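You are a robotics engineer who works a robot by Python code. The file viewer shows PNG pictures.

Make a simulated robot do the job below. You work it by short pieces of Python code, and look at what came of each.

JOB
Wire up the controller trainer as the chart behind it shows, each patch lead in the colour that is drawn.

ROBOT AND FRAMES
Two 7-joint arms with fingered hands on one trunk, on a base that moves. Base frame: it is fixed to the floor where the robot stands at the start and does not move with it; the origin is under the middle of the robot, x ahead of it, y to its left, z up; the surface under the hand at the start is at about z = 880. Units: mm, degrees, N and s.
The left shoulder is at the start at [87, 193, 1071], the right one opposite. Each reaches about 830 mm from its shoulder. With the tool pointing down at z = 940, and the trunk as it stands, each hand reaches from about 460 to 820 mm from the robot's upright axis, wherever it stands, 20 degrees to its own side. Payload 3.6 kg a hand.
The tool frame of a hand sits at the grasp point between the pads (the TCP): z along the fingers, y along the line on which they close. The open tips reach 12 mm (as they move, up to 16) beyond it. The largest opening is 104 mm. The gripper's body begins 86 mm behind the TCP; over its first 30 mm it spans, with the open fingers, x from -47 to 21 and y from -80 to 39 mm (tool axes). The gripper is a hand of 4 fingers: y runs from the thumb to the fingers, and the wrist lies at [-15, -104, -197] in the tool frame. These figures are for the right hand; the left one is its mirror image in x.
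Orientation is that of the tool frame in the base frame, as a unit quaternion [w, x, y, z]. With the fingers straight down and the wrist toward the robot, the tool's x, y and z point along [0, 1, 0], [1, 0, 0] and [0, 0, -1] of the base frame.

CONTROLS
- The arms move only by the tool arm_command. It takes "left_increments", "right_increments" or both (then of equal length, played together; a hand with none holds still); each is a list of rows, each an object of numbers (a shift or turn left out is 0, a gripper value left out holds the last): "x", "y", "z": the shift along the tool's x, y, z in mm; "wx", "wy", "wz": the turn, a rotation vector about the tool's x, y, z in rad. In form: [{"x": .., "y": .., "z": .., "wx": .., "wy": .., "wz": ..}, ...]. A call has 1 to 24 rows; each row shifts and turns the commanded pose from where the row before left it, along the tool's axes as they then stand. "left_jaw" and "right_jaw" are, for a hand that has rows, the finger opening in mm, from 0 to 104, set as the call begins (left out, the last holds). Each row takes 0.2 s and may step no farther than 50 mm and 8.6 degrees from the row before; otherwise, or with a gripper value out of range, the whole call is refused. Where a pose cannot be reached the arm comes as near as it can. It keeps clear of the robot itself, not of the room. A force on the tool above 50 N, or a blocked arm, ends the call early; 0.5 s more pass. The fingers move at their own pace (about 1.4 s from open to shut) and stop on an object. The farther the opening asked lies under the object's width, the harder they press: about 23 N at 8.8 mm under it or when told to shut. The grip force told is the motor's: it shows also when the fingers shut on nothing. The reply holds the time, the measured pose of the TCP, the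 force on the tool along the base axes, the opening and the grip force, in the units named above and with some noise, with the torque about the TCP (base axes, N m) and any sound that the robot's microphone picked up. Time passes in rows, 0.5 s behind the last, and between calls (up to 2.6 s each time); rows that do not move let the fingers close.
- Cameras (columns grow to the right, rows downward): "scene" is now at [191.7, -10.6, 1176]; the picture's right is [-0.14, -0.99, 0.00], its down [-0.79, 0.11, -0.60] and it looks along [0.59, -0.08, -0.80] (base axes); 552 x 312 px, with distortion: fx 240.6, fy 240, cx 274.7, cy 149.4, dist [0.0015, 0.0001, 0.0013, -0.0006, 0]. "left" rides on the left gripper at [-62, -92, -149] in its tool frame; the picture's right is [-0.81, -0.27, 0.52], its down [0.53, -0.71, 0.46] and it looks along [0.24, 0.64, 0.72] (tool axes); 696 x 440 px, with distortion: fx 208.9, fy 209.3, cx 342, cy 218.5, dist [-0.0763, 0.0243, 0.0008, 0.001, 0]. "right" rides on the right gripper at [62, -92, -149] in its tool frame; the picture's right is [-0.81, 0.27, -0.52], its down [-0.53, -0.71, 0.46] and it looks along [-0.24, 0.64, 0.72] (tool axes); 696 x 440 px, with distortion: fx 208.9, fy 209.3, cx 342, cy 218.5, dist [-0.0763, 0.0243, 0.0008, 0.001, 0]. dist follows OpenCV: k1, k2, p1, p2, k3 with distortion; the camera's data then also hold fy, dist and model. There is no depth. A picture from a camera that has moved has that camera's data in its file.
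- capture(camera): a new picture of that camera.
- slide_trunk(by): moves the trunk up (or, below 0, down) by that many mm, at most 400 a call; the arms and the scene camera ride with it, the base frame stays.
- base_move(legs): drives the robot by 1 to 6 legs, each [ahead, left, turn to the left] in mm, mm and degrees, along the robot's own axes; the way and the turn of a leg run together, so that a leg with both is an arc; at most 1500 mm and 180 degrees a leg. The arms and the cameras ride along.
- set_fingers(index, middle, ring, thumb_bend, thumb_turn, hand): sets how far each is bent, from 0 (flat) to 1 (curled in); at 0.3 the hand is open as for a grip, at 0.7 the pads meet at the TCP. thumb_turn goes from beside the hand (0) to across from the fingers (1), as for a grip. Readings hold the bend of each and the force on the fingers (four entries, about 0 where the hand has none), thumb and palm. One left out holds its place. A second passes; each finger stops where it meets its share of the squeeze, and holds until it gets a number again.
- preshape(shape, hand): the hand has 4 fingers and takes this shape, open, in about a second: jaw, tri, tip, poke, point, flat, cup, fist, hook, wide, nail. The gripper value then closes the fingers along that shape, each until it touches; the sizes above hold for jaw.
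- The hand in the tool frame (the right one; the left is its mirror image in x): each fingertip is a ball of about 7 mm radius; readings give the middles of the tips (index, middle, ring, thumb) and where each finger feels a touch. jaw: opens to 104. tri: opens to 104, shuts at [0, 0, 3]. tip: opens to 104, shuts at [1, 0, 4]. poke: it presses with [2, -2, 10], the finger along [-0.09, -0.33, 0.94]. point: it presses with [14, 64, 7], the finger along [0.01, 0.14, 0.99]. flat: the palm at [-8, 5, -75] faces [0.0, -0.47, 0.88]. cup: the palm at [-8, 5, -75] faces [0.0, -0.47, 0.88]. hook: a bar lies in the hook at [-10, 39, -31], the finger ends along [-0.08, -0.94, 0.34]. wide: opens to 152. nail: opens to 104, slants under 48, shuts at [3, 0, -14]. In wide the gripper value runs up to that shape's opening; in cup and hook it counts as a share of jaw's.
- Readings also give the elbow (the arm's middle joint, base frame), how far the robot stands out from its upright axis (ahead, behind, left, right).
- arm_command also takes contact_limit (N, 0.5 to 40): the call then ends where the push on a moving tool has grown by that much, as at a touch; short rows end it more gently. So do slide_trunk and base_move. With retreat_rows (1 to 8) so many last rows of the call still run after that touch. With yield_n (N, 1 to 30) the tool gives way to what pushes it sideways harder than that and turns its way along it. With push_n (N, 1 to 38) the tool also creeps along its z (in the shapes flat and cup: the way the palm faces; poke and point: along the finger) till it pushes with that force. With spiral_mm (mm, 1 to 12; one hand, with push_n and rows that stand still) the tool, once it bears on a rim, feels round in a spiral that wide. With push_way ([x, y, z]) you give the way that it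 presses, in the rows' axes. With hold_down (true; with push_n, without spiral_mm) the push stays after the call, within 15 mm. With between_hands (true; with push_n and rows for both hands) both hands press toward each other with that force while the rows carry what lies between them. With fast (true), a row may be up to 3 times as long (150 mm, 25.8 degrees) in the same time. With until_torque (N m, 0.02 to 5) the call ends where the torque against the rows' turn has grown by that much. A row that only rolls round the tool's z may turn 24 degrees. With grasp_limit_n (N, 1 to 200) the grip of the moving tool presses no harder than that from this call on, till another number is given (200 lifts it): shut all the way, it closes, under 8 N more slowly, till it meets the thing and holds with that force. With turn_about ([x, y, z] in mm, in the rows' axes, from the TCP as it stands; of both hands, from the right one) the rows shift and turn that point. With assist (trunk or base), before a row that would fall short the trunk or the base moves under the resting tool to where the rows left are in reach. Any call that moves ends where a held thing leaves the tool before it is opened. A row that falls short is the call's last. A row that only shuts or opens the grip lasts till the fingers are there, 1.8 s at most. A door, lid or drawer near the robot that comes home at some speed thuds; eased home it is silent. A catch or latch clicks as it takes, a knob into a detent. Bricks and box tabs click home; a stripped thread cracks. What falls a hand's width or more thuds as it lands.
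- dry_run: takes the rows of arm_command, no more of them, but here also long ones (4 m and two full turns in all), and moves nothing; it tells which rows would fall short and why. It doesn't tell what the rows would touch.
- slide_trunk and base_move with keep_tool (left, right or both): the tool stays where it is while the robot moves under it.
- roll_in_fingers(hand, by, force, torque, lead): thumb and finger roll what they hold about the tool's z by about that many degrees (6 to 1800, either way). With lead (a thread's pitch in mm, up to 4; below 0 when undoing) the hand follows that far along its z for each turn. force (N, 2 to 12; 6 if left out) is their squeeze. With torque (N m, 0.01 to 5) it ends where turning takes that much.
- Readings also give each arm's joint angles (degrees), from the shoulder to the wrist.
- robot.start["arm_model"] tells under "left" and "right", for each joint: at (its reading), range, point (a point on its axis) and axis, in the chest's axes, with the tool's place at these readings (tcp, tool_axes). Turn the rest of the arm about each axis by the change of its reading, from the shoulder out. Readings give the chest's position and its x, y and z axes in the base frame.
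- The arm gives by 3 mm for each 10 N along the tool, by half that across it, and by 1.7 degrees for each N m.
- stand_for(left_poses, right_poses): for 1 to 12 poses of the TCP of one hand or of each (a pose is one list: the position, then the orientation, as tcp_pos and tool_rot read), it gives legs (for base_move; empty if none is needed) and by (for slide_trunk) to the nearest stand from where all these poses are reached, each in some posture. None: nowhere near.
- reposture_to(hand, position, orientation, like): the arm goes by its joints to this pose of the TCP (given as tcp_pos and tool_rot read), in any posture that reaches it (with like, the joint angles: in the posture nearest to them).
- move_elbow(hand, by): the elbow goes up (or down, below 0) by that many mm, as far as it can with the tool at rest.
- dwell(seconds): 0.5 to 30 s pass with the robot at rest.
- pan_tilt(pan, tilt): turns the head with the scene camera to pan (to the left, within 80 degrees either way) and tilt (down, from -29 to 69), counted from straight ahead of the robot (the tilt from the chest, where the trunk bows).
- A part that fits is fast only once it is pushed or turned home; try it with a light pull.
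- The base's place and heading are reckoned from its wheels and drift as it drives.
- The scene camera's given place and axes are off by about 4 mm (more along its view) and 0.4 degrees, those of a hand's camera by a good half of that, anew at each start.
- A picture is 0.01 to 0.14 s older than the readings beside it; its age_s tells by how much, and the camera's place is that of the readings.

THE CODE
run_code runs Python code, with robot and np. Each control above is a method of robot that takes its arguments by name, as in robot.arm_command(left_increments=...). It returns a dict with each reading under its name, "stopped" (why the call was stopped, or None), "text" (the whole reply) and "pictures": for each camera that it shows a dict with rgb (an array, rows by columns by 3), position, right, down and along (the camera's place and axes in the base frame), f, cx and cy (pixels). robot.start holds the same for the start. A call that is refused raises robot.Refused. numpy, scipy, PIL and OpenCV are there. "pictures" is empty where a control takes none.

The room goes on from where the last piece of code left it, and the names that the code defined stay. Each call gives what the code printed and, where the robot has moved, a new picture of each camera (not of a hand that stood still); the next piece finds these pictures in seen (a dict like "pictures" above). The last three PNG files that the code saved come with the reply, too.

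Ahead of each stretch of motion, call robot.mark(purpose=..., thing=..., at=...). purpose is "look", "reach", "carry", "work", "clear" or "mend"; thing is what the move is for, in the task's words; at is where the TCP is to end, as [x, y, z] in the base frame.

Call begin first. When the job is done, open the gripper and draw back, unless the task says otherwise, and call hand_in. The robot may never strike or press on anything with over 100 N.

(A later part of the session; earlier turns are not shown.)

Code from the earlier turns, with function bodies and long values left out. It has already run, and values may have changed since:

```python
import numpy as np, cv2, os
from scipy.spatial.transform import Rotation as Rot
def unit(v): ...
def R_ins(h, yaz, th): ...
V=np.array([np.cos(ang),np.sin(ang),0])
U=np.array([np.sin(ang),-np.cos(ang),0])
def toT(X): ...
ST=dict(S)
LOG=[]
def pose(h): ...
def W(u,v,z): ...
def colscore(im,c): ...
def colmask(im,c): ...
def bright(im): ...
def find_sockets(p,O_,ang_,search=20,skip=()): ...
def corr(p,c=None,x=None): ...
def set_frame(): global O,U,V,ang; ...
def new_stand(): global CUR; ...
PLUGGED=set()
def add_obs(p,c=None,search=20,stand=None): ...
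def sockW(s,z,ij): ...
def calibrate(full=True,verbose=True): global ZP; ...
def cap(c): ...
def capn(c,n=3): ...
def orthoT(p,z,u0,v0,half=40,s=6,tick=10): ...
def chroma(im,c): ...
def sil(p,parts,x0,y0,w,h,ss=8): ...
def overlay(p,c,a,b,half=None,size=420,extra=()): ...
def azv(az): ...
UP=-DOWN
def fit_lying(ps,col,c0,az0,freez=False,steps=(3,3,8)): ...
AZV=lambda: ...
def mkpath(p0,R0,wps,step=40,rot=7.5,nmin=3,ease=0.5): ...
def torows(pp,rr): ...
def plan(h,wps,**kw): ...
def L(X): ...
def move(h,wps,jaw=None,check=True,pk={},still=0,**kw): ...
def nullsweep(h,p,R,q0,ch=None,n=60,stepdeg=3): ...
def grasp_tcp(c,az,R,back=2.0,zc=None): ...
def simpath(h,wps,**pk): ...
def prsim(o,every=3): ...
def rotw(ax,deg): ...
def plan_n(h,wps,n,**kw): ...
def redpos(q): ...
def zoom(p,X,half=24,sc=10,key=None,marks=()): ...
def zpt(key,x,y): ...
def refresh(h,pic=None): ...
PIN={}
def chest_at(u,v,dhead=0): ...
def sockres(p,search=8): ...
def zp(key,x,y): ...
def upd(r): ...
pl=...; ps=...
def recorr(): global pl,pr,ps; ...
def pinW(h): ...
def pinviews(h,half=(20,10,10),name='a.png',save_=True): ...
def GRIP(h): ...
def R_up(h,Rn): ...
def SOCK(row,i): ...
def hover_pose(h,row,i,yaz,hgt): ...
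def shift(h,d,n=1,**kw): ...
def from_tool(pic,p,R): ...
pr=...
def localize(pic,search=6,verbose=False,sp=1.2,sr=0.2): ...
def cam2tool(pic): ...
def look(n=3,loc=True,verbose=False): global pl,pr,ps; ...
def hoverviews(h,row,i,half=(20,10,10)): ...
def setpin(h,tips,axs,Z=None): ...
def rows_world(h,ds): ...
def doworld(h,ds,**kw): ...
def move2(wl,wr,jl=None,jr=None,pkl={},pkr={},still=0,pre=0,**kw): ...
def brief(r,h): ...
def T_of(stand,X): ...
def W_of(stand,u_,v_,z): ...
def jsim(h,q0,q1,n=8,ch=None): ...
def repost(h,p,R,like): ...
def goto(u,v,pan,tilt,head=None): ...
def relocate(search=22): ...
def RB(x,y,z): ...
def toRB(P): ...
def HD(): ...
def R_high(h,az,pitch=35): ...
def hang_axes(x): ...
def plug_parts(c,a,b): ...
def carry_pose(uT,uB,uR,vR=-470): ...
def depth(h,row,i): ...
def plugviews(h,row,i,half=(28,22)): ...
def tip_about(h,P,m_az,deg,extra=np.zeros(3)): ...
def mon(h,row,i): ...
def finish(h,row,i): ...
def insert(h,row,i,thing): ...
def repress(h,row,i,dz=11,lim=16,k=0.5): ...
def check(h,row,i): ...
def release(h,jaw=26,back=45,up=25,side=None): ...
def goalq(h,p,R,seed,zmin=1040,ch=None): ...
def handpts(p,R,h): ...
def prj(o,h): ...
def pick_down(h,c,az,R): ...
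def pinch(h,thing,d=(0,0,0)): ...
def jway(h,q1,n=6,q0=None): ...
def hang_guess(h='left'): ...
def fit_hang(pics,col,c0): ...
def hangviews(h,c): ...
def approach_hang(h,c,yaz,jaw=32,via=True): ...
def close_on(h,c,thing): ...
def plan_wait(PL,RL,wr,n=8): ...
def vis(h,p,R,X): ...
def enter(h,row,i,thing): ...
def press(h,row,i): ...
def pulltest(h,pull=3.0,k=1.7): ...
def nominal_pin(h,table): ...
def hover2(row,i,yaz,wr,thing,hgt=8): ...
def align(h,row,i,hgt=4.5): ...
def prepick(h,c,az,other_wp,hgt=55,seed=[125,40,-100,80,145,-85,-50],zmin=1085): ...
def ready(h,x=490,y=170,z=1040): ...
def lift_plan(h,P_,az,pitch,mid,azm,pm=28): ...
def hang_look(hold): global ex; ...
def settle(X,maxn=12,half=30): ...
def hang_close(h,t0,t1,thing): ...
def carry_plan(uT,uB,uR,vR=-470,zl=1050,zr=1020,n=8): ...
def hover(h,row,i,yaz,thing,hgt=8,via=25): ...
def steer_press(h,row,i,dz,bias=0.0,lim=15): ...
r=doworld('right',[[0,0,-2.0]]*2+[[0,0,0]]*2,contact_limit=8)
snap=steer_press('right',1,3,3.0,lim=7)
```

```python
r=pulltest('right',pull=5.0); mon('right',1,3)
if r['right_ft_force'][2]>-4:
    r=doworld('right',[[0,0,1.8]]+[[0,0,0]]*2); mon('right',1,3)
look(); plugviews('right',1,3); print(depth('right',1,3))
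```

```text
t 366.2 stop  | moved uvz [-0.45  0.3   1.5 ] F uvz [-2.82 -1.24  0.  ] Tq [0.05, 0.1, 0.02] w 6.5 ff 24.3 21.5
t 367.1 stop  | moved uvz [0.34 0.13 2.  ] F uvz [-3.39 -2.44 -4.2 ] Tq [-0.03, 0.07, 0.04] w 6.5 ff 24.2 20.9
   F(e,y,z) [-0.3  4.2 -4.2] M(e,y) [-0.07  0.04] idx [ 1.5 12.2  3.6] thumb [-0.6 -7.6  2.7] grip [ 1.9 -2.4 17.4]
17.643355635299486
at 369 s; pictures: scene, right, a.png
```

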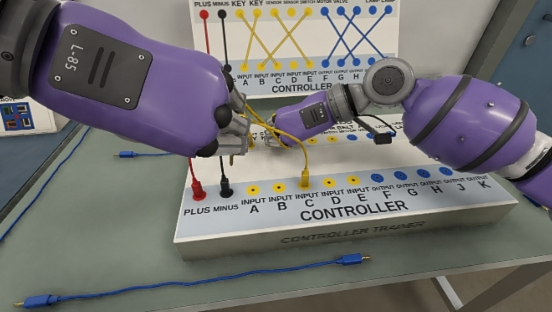

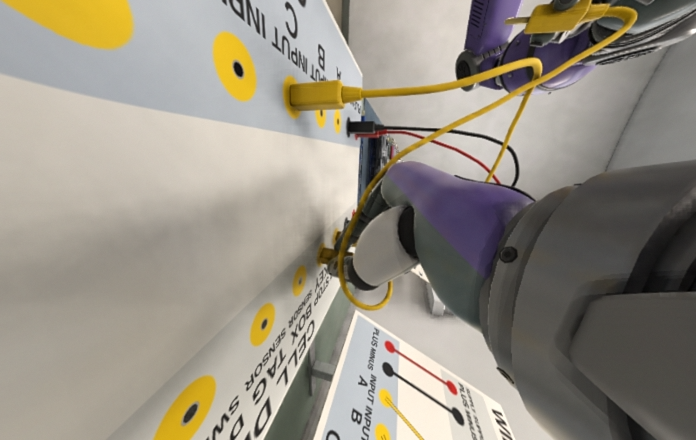

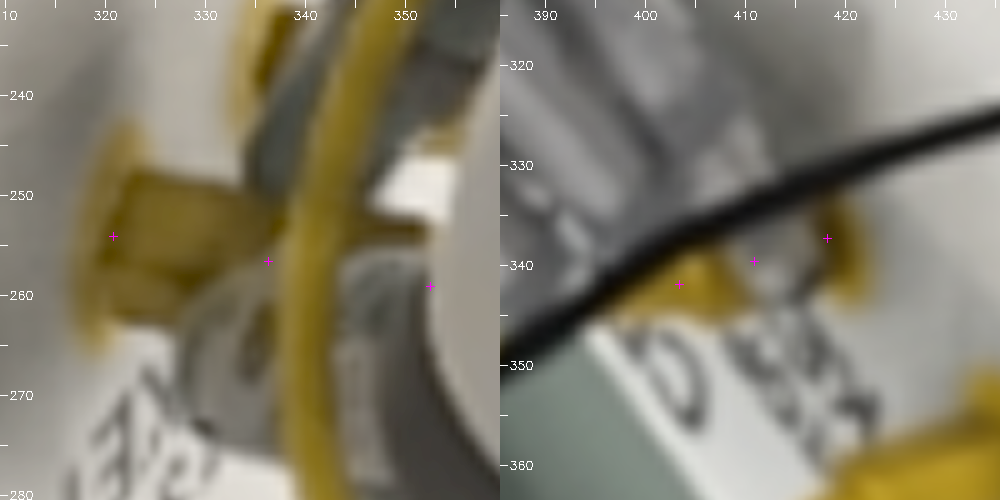

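```python
PLUGGED.add((1,3))
robot.mark(purpose="clear", thing="yellow plug in STOP KEY", at=L(W(200,90,965)))
r=release('right',jaw=24,back=0,up=55,side=62*U-25*V)
look()
```

```text
right t 371.0 stop: None | T [197.6  92.1 954.9] F [0.0, -0.4, 0.7] w 17.1 ff 0.0 q [  97   57  -51  103  115  -58 -102] elbowT [ 521. -208. 1006.]
at 371 s; pictures: scene, right
```

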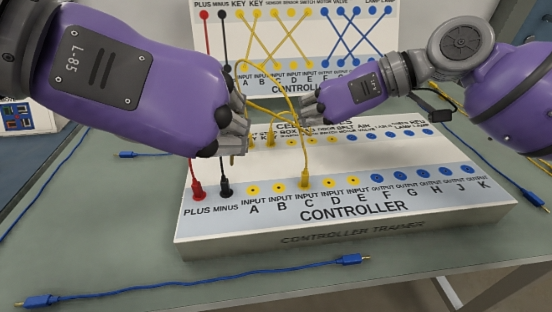

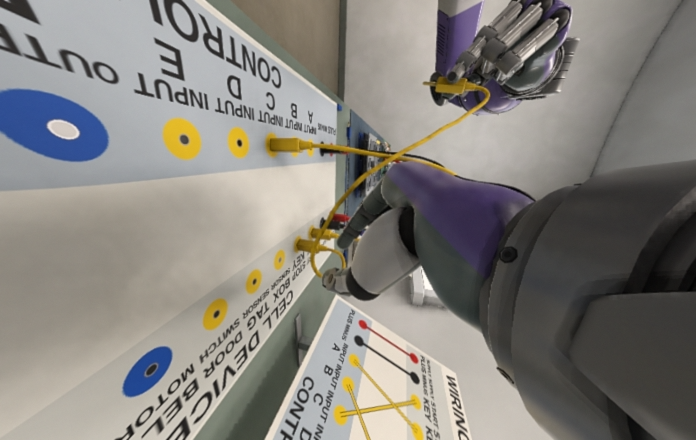

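```python
def hover2(row,i,yaz,wr,thing,hgt=8):
    hp,hR=hover_pose('left',row,i,yaz,hgt)
    robot.mark(purpose="carry", thing=thing, at=L(hp))
    wl=[(hp+[0,0,45]-22*V,hR),(hp,hR)]
    prsim(simpath('left',wl),4)
    r=move2(wl,wr,pkl=dict(step=25),still=2)
    look(); hoverviews('left',row,i,half=(20,10,20)); return r
r=hover2(0,2,-97,[(W(290,125,975),R_ins('right',AZV()+120,40))],'yellow plug to INPUT A')
```

```text
[133.  55. -77. 137.  90. -43. -36.] e 0.1 0.0 elbow [-355. -192. 1108.] wrist [ -77. -134. 1165.]
[117.  51. -86. 135.  47. -39.  -7.] e 0.0 0.0 elbow [-340. -174. 1047.] wrist [ -57. -114. 1055.]
left t 373.4 stop: None | T [ 81.8  -4.2 922. ] F [0.1, 1.2, 0.8] w 6.4 ff 21.4 q [115  51 -84 136  48 -40  -9] elbowT [-345. -174. 1043.]
   err [-3.55  1.73 -1.47]
right t 373.4 stop: None | T [291.2 123.  975.1] F [0.7, -0.7, 0.8] w 22.5 ff 0.1 q [ 108   54  -52   81  119  -81 -107] elbowT [ 507. -189. 1035.]
   err [-1.67 -1.62  0.1 ]
pin tip - socket (u,v,z) [-2.56 -1.96  6.31] axis [-0.2 -0. ]
at 373 s; pictures: scene, right, left, a.png
```

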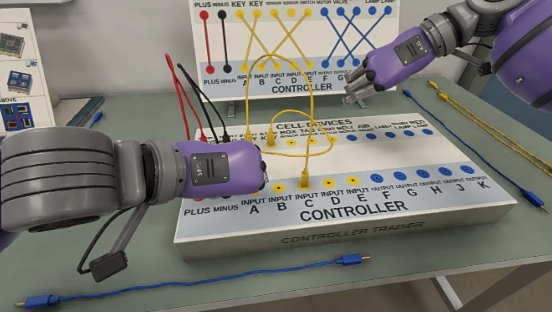

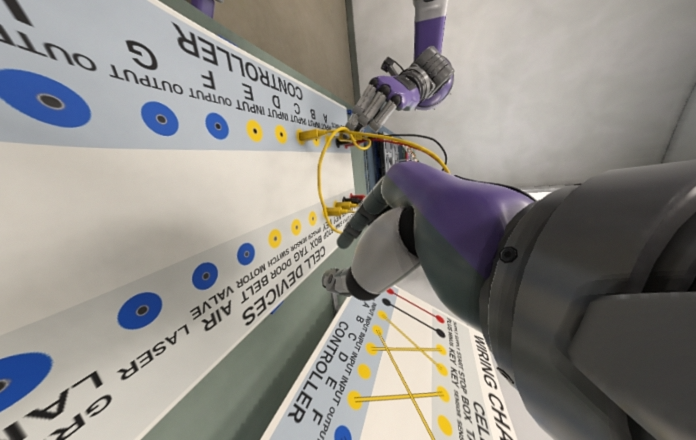

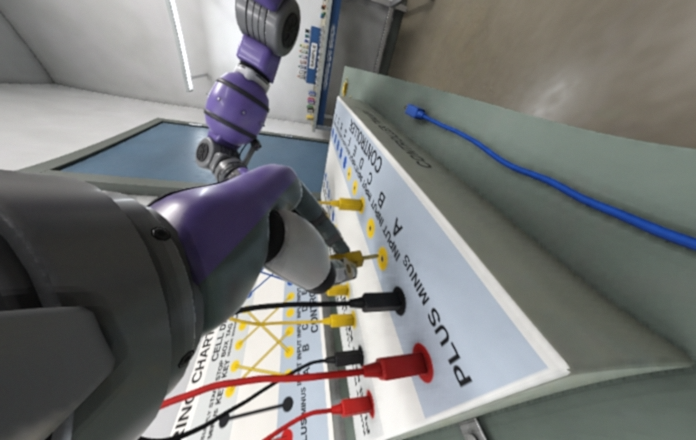

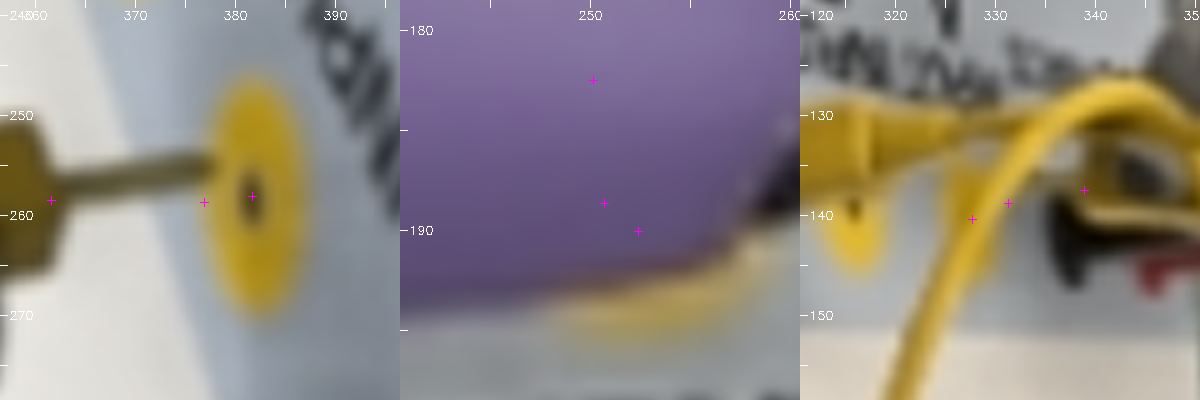

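```python
import inspect
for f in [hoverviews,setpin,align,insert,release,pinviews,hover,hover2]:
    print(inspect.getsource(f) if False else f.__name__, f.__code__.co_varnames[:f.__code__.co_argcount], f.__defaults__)
look()
hoverviews('left',0,2)
```

```text
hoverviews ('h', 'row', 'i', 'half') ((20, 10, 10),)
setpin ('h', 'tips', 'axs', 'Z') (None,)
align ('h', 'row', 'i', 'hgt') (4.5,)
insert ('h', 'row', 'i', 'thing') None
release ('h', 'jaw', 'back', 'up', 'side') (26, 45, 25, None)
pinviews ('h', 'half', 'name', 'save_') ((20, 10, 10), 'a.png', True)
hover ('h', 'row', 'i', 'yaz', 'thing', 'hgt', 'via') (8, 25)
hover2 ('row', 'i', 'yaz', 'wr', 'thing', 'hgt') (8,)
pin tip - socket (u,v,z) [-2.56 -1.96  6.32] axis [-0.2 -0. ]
at 373 s; pictures: a.png
```

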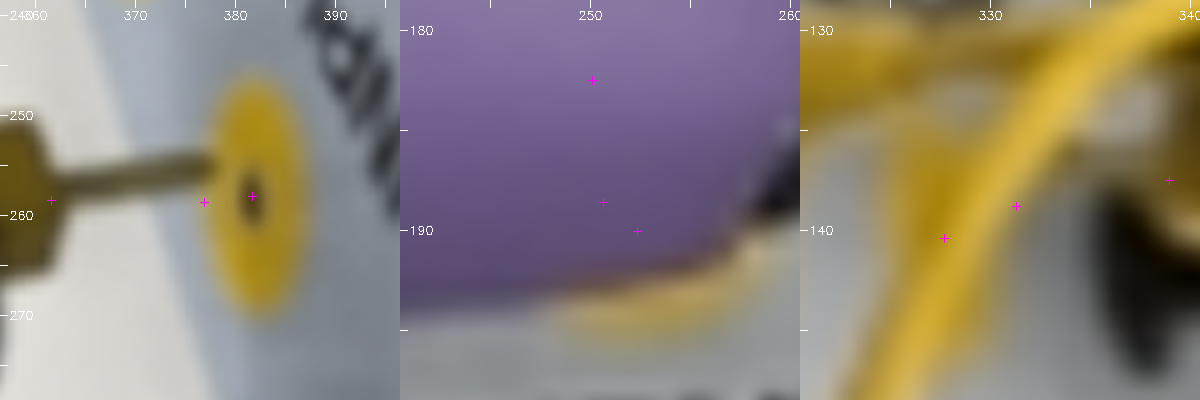

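```python
from PIL import Image
Image.fromarray(ps['rgb']).resize((1104,624),Image.LANCZOS).save('s.png')
Image.fromarray(pr['rgb']).resize((1392,880),Image.LANCZOS).save('r.png')
Image.fromarray(pl['rgb']).resize((1392,880),Image.LANCZOS).save('l.png')
import types
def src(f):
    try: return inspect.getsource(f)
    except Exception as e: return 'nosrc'
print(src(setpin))
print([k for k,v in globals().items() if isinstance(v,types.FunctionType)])
```

```text
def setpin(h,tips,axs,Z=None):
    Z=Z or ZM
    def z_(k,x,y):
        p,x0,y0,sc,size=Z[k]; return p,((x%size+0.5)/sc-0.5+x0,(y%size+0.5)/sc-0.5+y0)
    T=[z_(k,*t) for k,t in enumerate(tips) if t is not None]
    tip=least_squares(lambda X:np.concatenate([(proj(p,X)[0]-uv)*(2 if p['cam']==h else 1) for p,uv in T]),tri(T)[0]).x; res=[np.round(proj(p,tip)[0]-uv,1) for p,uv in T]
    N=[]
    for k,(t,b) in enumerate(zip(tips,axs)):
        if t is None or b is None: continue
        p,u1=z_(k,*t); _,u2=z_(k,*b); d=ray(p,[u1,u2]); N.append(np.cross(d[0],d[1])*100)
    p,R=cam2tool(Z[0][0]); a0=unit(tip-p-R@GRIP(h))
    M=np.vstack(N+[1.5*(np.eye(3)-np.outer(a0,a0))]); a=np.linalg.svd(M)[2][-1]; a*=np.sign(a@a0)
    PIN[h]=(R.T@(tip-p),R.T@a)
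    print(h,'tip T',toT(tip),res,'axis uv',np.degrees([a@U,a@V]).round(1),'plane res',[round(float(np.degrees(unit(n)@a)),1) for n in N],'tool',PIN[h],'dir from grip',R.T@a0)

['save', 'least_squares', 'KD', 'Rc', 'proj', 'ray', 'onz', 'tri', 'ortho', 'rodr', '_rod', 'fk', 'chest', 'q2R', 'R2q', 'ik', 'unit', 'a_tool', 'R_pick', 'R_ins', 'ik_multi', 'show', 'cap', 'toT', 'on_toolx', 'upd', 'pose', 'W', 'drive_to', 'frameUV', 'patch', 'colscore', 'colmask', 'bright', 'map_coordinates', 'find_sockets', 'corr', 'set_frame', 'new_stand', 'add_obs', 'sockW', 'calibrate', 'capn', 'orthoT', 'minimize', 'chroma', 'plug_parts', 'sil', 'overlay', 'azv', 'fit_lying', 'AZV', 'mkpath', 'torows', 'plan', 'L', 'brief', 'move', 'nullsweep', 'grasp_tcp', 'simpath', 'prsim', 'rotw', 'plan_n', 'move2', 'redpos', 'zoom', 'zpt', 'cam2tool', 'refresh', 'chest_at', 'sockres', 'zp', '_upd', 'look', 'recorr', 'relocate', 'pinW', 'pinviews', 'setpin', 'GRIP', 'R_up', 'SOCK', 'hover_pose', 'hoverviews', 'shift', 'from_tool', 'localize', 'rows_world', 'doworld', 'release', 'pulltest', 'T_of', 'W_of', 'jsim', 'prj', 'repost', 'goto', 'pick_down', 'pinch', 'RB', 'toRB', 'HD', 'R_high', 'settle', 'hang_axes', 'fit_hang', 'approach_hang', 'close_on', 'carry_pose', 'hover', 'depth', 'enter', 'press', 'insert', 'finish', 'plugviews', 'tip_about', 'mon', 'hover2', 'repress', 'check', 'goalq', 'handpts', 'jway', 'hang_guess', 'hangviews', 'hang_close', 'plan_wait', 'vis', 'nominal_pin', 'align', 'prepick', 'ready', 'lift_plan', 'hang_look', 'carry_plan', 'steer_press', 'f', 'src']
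at 373 s; pictures: s.png, r.png, l.png
```

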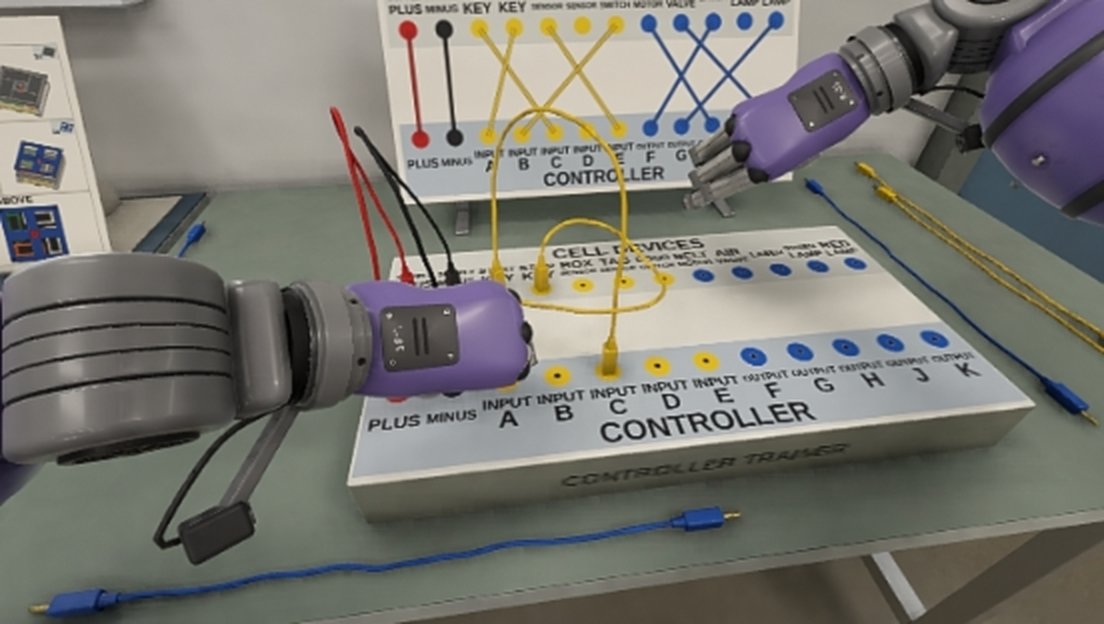

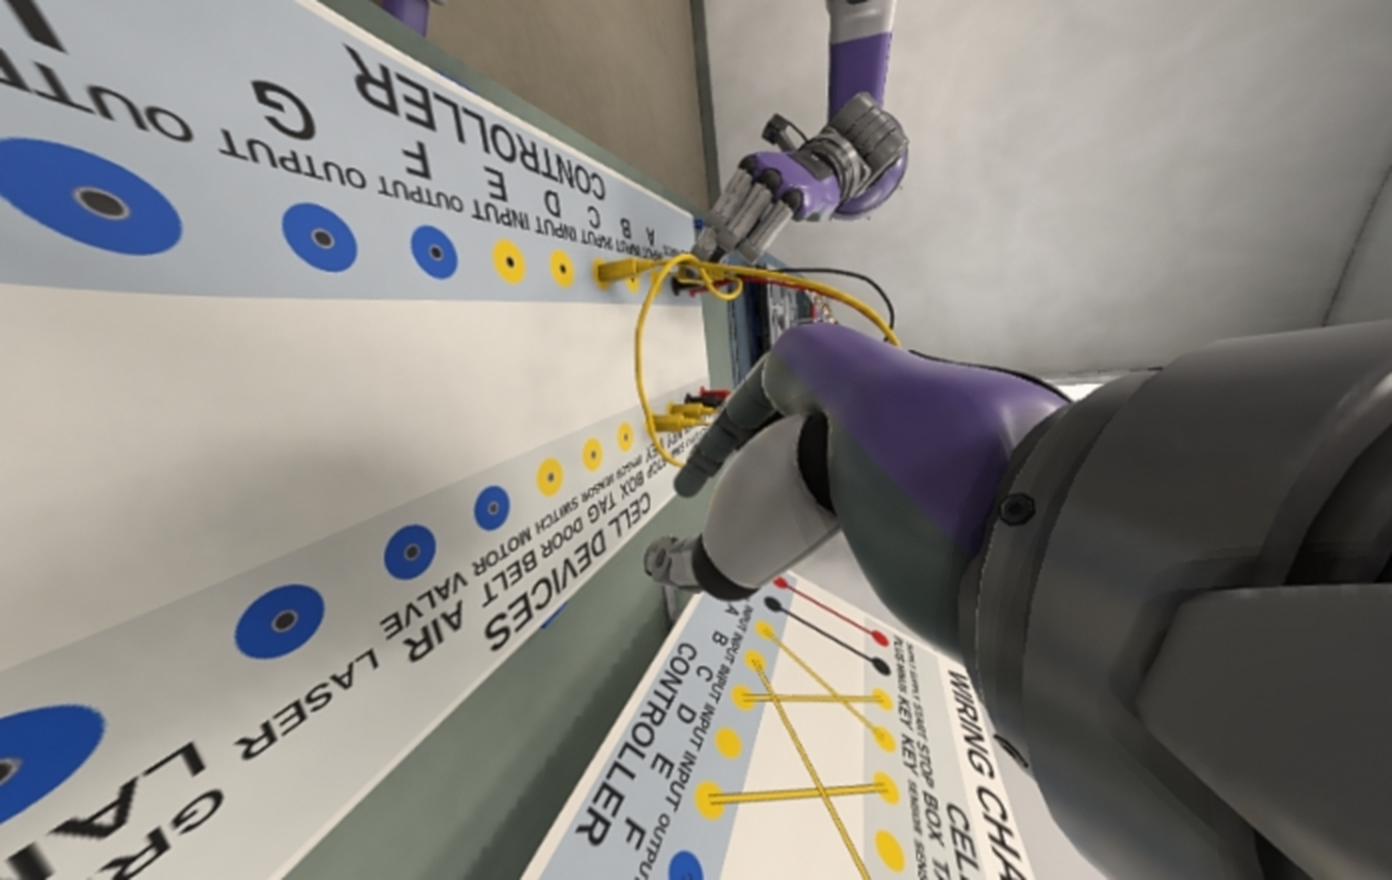

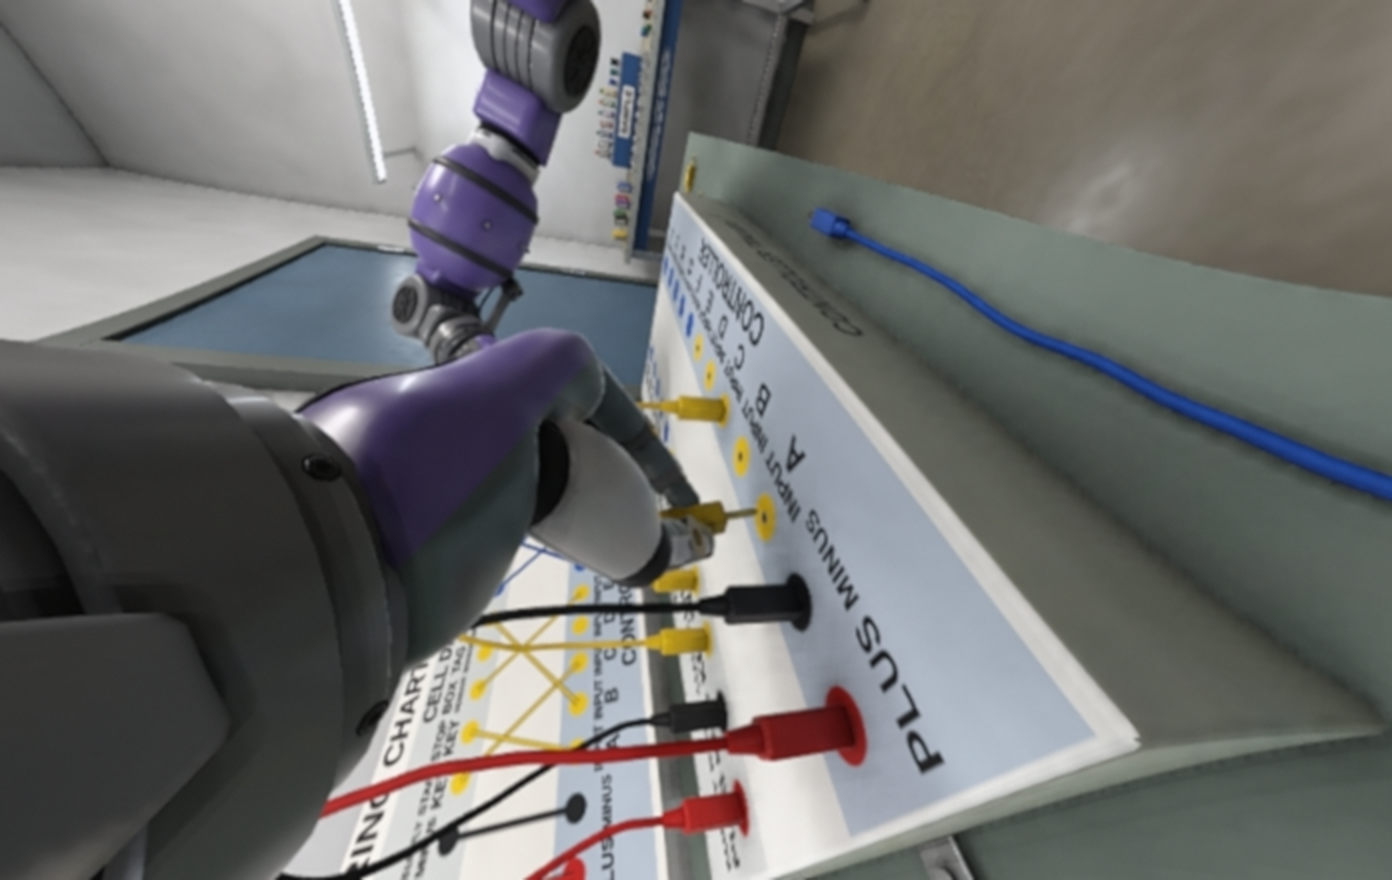

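```python
t,a=pinW('left'); s=SOCK(0,2)
print(toT(pr['position']), toT(pl['position']), toT(ps['position']))
look(6)
Image.fromarray(np.hstack([zoom(pr,t,half=25,sc=16,key=5,marks=[t,t-15*a,s]),zoom(pl,t,half=40,sc=10,key=6,marks=[t,t-15*a,s])])).save('a.png')
print(ST['left_fingertips'],ST['left_finger forces'],ST['left_gripper_width'])
```

```text
[ 443.6    46.75 1049.69] [ -34.46 -139.45  966.98] [  90.62 -268.87 1194.4 ]
[[-1.3, 10.0, 3.6], [8.5, -1.6, -57.9], [24.9, -4.1, -65.5], [0.1, -10.1, 2.9]] [21.4, 0.0, 0.0, 0.0, 21.5, 0.0] 6.4
at 373 s; pictures: a.png
```

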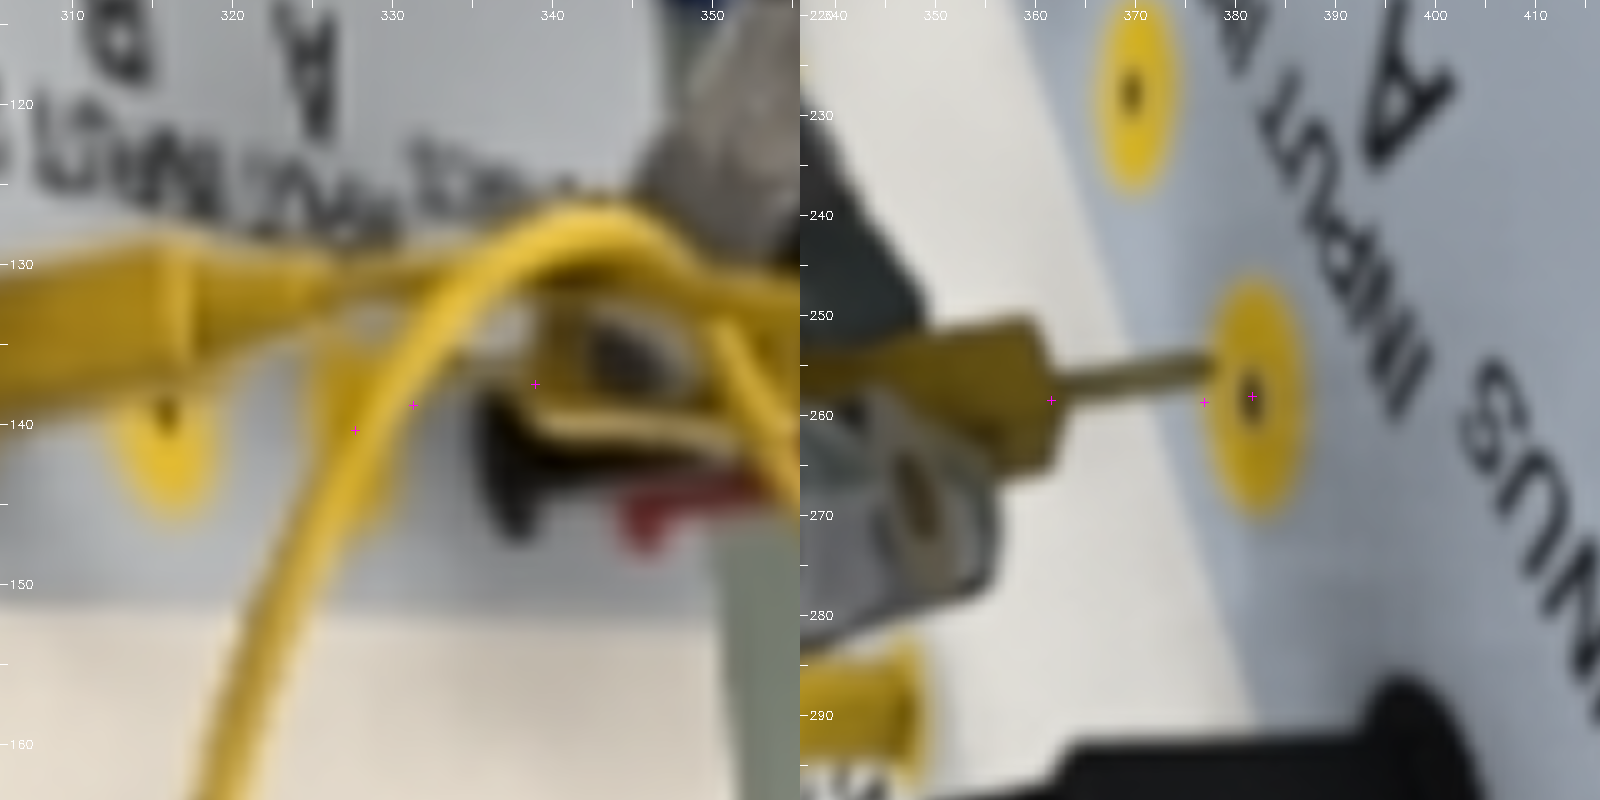

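```python
p,R=pose('right')
robot.mark(purpose="clear", thing="right hand up, clear of the lead", at=L(p+[0,0,32]+8*V))
move('right',[(p+[0,0,32]+8*V,R)],pk=dict(step=16),still=1)
look(5); hoverviews('left',0,2,half=(20,10,10))
```

```text
right t 374.4 stop: None | T [ 289.5  129.  1006.1] F [0.9, -0.2, -0.4] w 22.5 ff 0.0 q [ 112   52  -51   77  118  -85 -106] elbowT [ 498. -174. 1046.]
   err [-2.76  2.01 -2.1 ] deg 0.20
pin tip - socket (u,v,z) [-2.57 -2.13  6.75] axis [-0.2 -0. ]
at 374 s; pictures: scene, right, a.png
```

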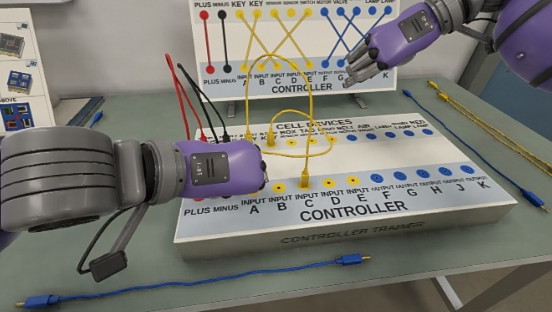

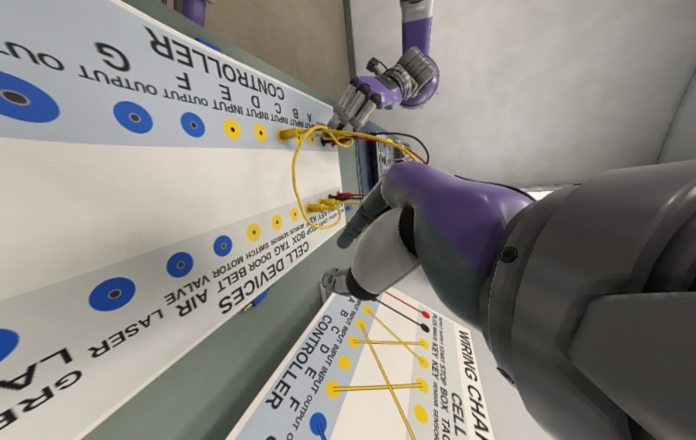

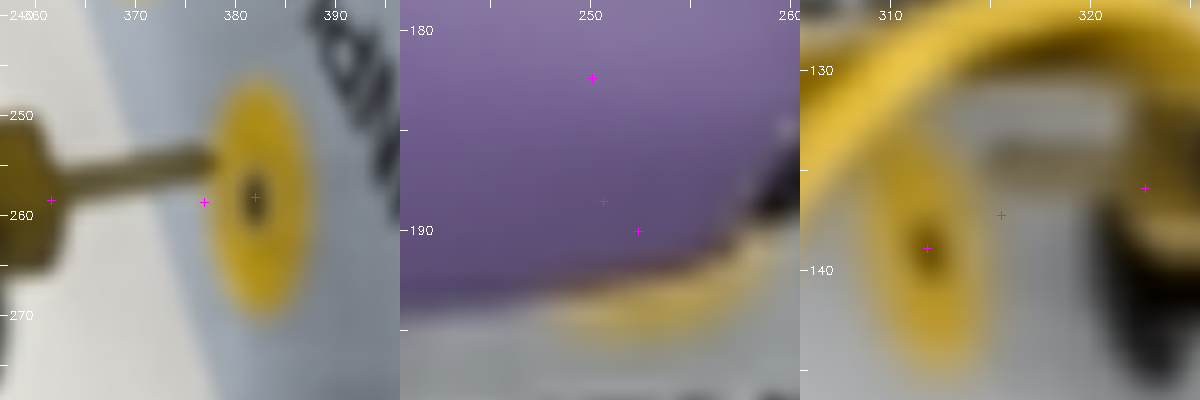

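```python
setpin('left',[(217,159),None,(985,166)],[(65,184),None,(1120,169)])
p,R=pose('left'); R1=R_up('left',R); s=SOCK(0,2)
print('rot',np.degrees(Rot.from_matrix(R1@R.T).magnitude()), toT(s+[0,0,4.5]-R1@PIN['left'][0]), toT(p))
prsim(simpath('left',[(s+[0,0,4.5]-R1@PIN['left'][0],R1)]),1)
```

```text
left tip T [ 86.88  -6.44 887.27] [array([-0.,  0.]), array([-0.1, -0. ])] axis uv [ 4.9 -9. ] plane res [0.2, 0.7] tool (array([-26.85,   0.05,  23.19]), array([-0.8 , -0.05,  0.6 ])) dir from grip [-0.8  0.   0.6]
rot 10.284830976622517 [ 85.94  -2.32 920.73] [ 81.81  -3.2  922.24]
[115.  51. -84. 135.  48. -40.  -9.] e 0.0 0.0 elbow [-342. -177. 1041.] wrist [ -59. -115. 1055.]
[115.  50. -84. 136.  45. -41.  -9.] e 0.0 0.0 elbow [-340. -175. 1039.] wrist [ -56. -120. 1053.]
[114.  49. -84. 138.  38. -45.  -8.] e 0.0 0.0 elbow [-334. -170. 1034.] wrist [ -48. -130. 1048.]
[113.  48. -85. 139.  35. -47.  -8.] e 0.0 0.0 elbow [-332. -168. 1031.] wrist [ -44. -135. 1045.]
at 374 s; pictures: none, as the robot has not moved
```

```python
robot.mark(purpose="carry", thing="yellow plug to INPUT A", at=L(s+[0,0,4.5]-R1@PIN['left'][0]))
align('left',0,2)
```

```text
left t 375.5 stop: None | T [ 84.4  -2.1 920.6] F [-0.7, 0.4, 0.6] w 6.4 ff 21.2 q [112  49 -84 139  35 -47  -8] elbowT [-334. -168. 1032.]
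   err [-0.1   1.55 -0.13] deg 0.59
pin tip - socket (u,v,z) [-0.43  0.31  6.22] axis [0.2 0. ]
at 376 s; pictures: scene, left, a.png
```

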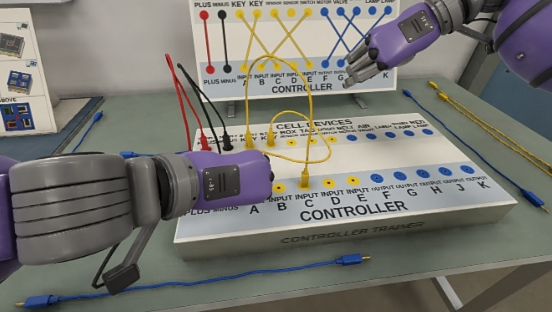

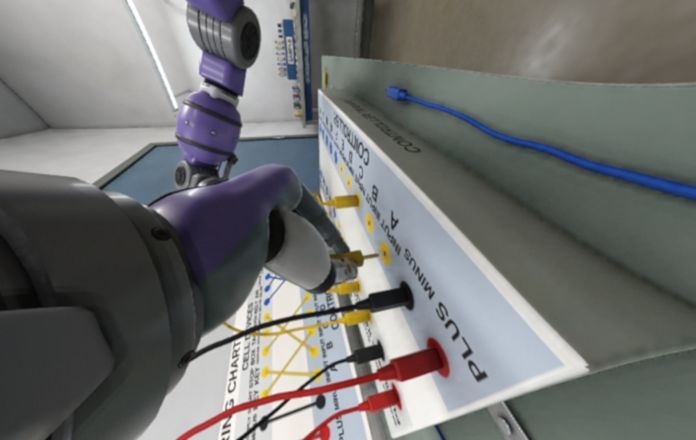

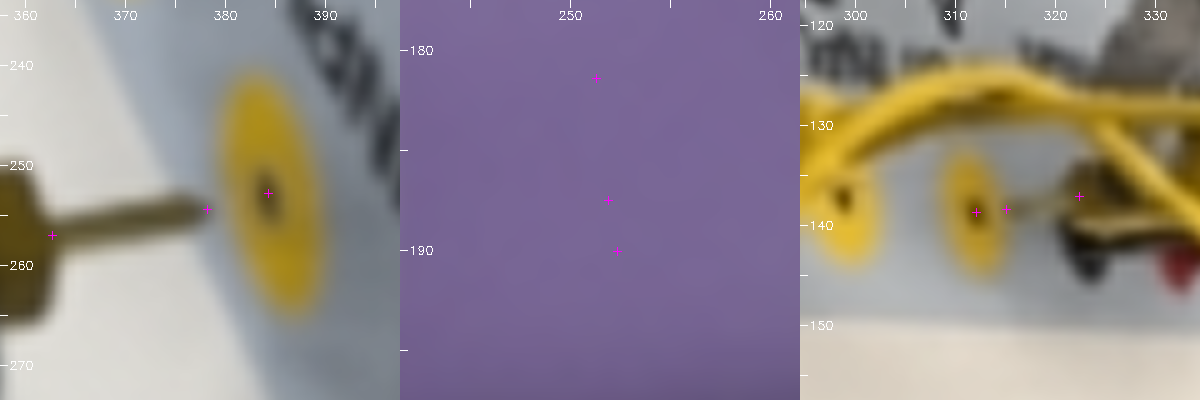

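```python
insert('left',0,2,'yellow plug into INPUT A')
```

```text
correct 0.4310277409451099 -0.30930686034810995 -6.216793528292214 tilt [0.24 0.02]
t 377.3 stop  | moved uvz [  2.29  -1.72 -10.4 ] F uvz [-1.06 -0.18  1.3 ] Tq [0.05, 0.0, -0.02] w 6.4 ff 21.2 22.1
pin tip - socket (u,v,z) [ 0.63  0.13 -4.54] axis [0.3 0.1]
   F(e,y,z) [-0.4 -1.   1.3] M(e,y) [0.02 0.01] idx [-1.3 10.   3.6] thumb [ 0.8 -9.8  3.4] grip [-1.1  0.3 28.5]
t 379.4 stop stopped in row 8 (left hand): the force on the tool changed by as much | moved uvz [-0.52  0.42 -7.8 ] F uvz [-2.34 -1.85  4.6 ] Tq [-0.05, -0.02, 0.0] w 6.9 ff 21.5 23.5
   F(e,y,z) [-2.2 -2.1  4.6] M(e,y) [-0.11  0.07] idx [-1.3 10.   3.6] thumb [ 2.6 -9.7  2.5] grip [-0.3  0.2 22.4]
NO SNAP
at 379 s; pictures: scene, left, a.png
```

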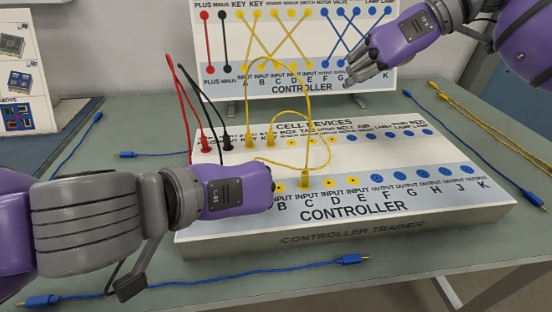

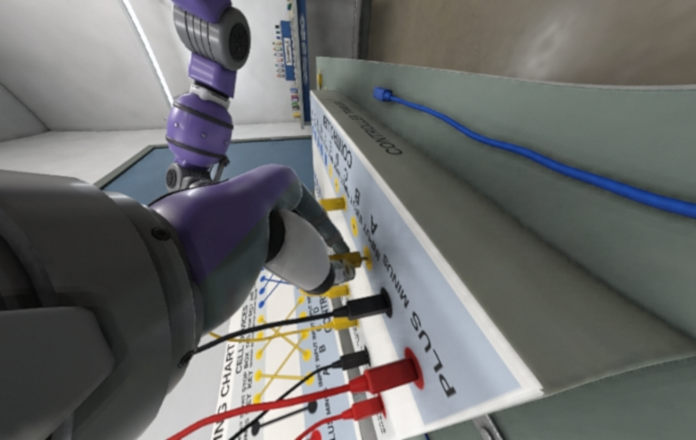

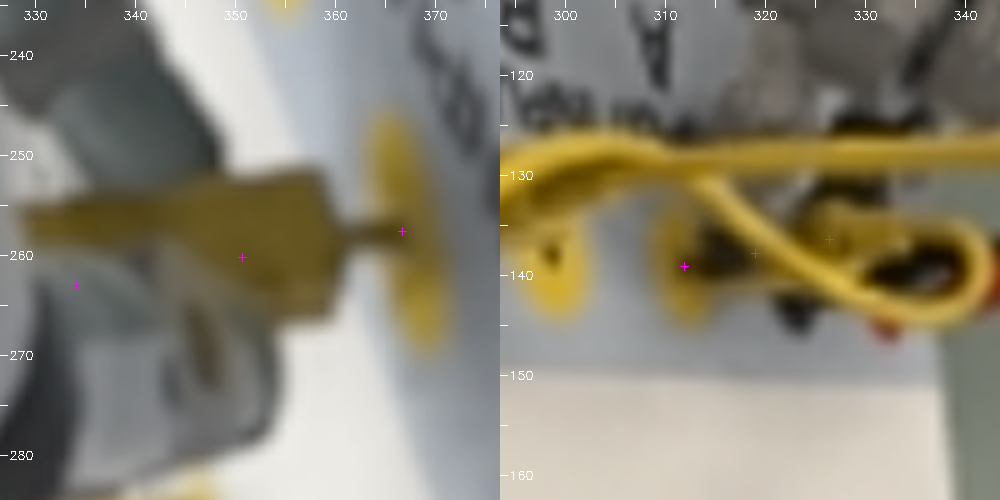

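```python
sn=steer_press('left',0,2,9,bias=1.5); print(sn)
if sn: check('left',0,2)
else: look(); plugviews('left',0,2)
```

```text
F(e,y,z) [-2.2 -2.1  4.6] M(e,y) [-0.11  0.07] idx [-1.3 10.   3.6] thumb [ 2.6 -9.7  2.5] grip [-0.2  0.3 22.4]
t 381.1 stop  | moved uvz [-2.46 -0.5  -5.1 ] F uvz [ 0.62 -1.87  9.1 ] Tq [-0.09, -0.01, 0.01] w 7.0 ff 23.0 22.0
EXTRA ['heard: snap']
   F(e,y,z) [-1.7  0.9  9.1] M(e,y) [-0.03 -0.01] idx [-0.6 11.   4.5] thumb [ 1.9 -9.6  2.3] grip [-3.8 -2.3 15.1]
True
t 382.1 stop  | moved uvz [1.01 0.91 0.5 ] F uvz [ 3.05 -0.55 -3.  ] Tq [-0.06, -0.02, -0.02] w 6.8 ff 23.2 20.4
depth 15.965469833333941
HOLDS
at 382 s; pictures: scene, left, a.png
```

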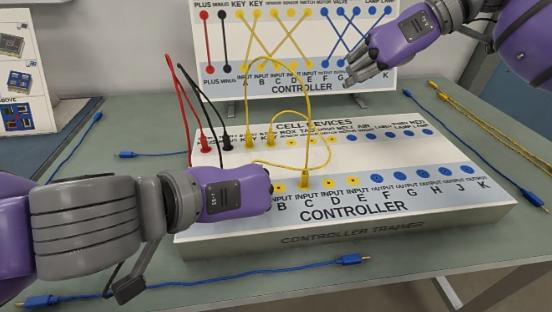

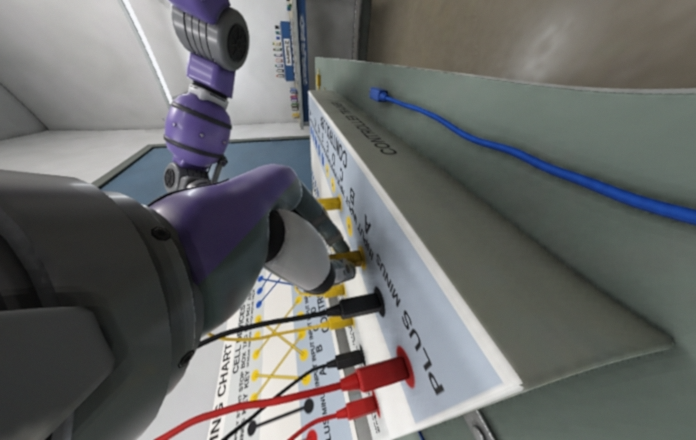

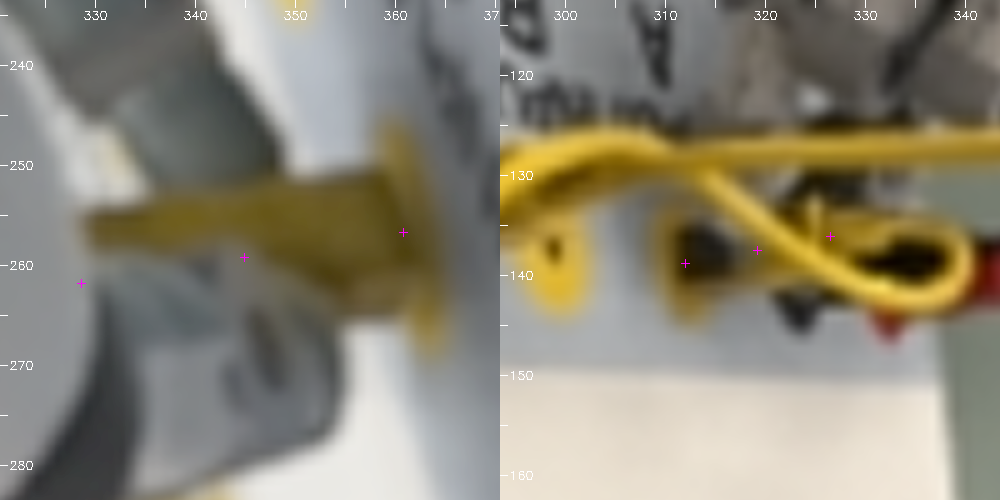

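```python
p,R=pose('left')
robot.mark(purpose="clear", thing="yellow plug in INPUT A", at=L(p-70*V+[0,0,50]))
release('left',jaw=26,back=70,up=50)
look()
Image.fromarray(ps['rgb']).resize((1104,624),Image.LANCZOS).save('s.png')
```

```text
left t 383.6 stop: None | T [ 78.1 -25.5 914.8] F [-0.4, -0.2, 0.4] w 29.3 ff 0.0 q [110  50 -83 144  33 -50  -7] elbowT [-340. -177. 1021.]
EXTRA ['left hand out of reach, approached as far as the arm can: row 5 (row 5: joint 4 at its end (1 is at the shoulder); short by 13.0 mm and 0.0 degrees)']
at 384 s; pictures: scene, left, s.png
```

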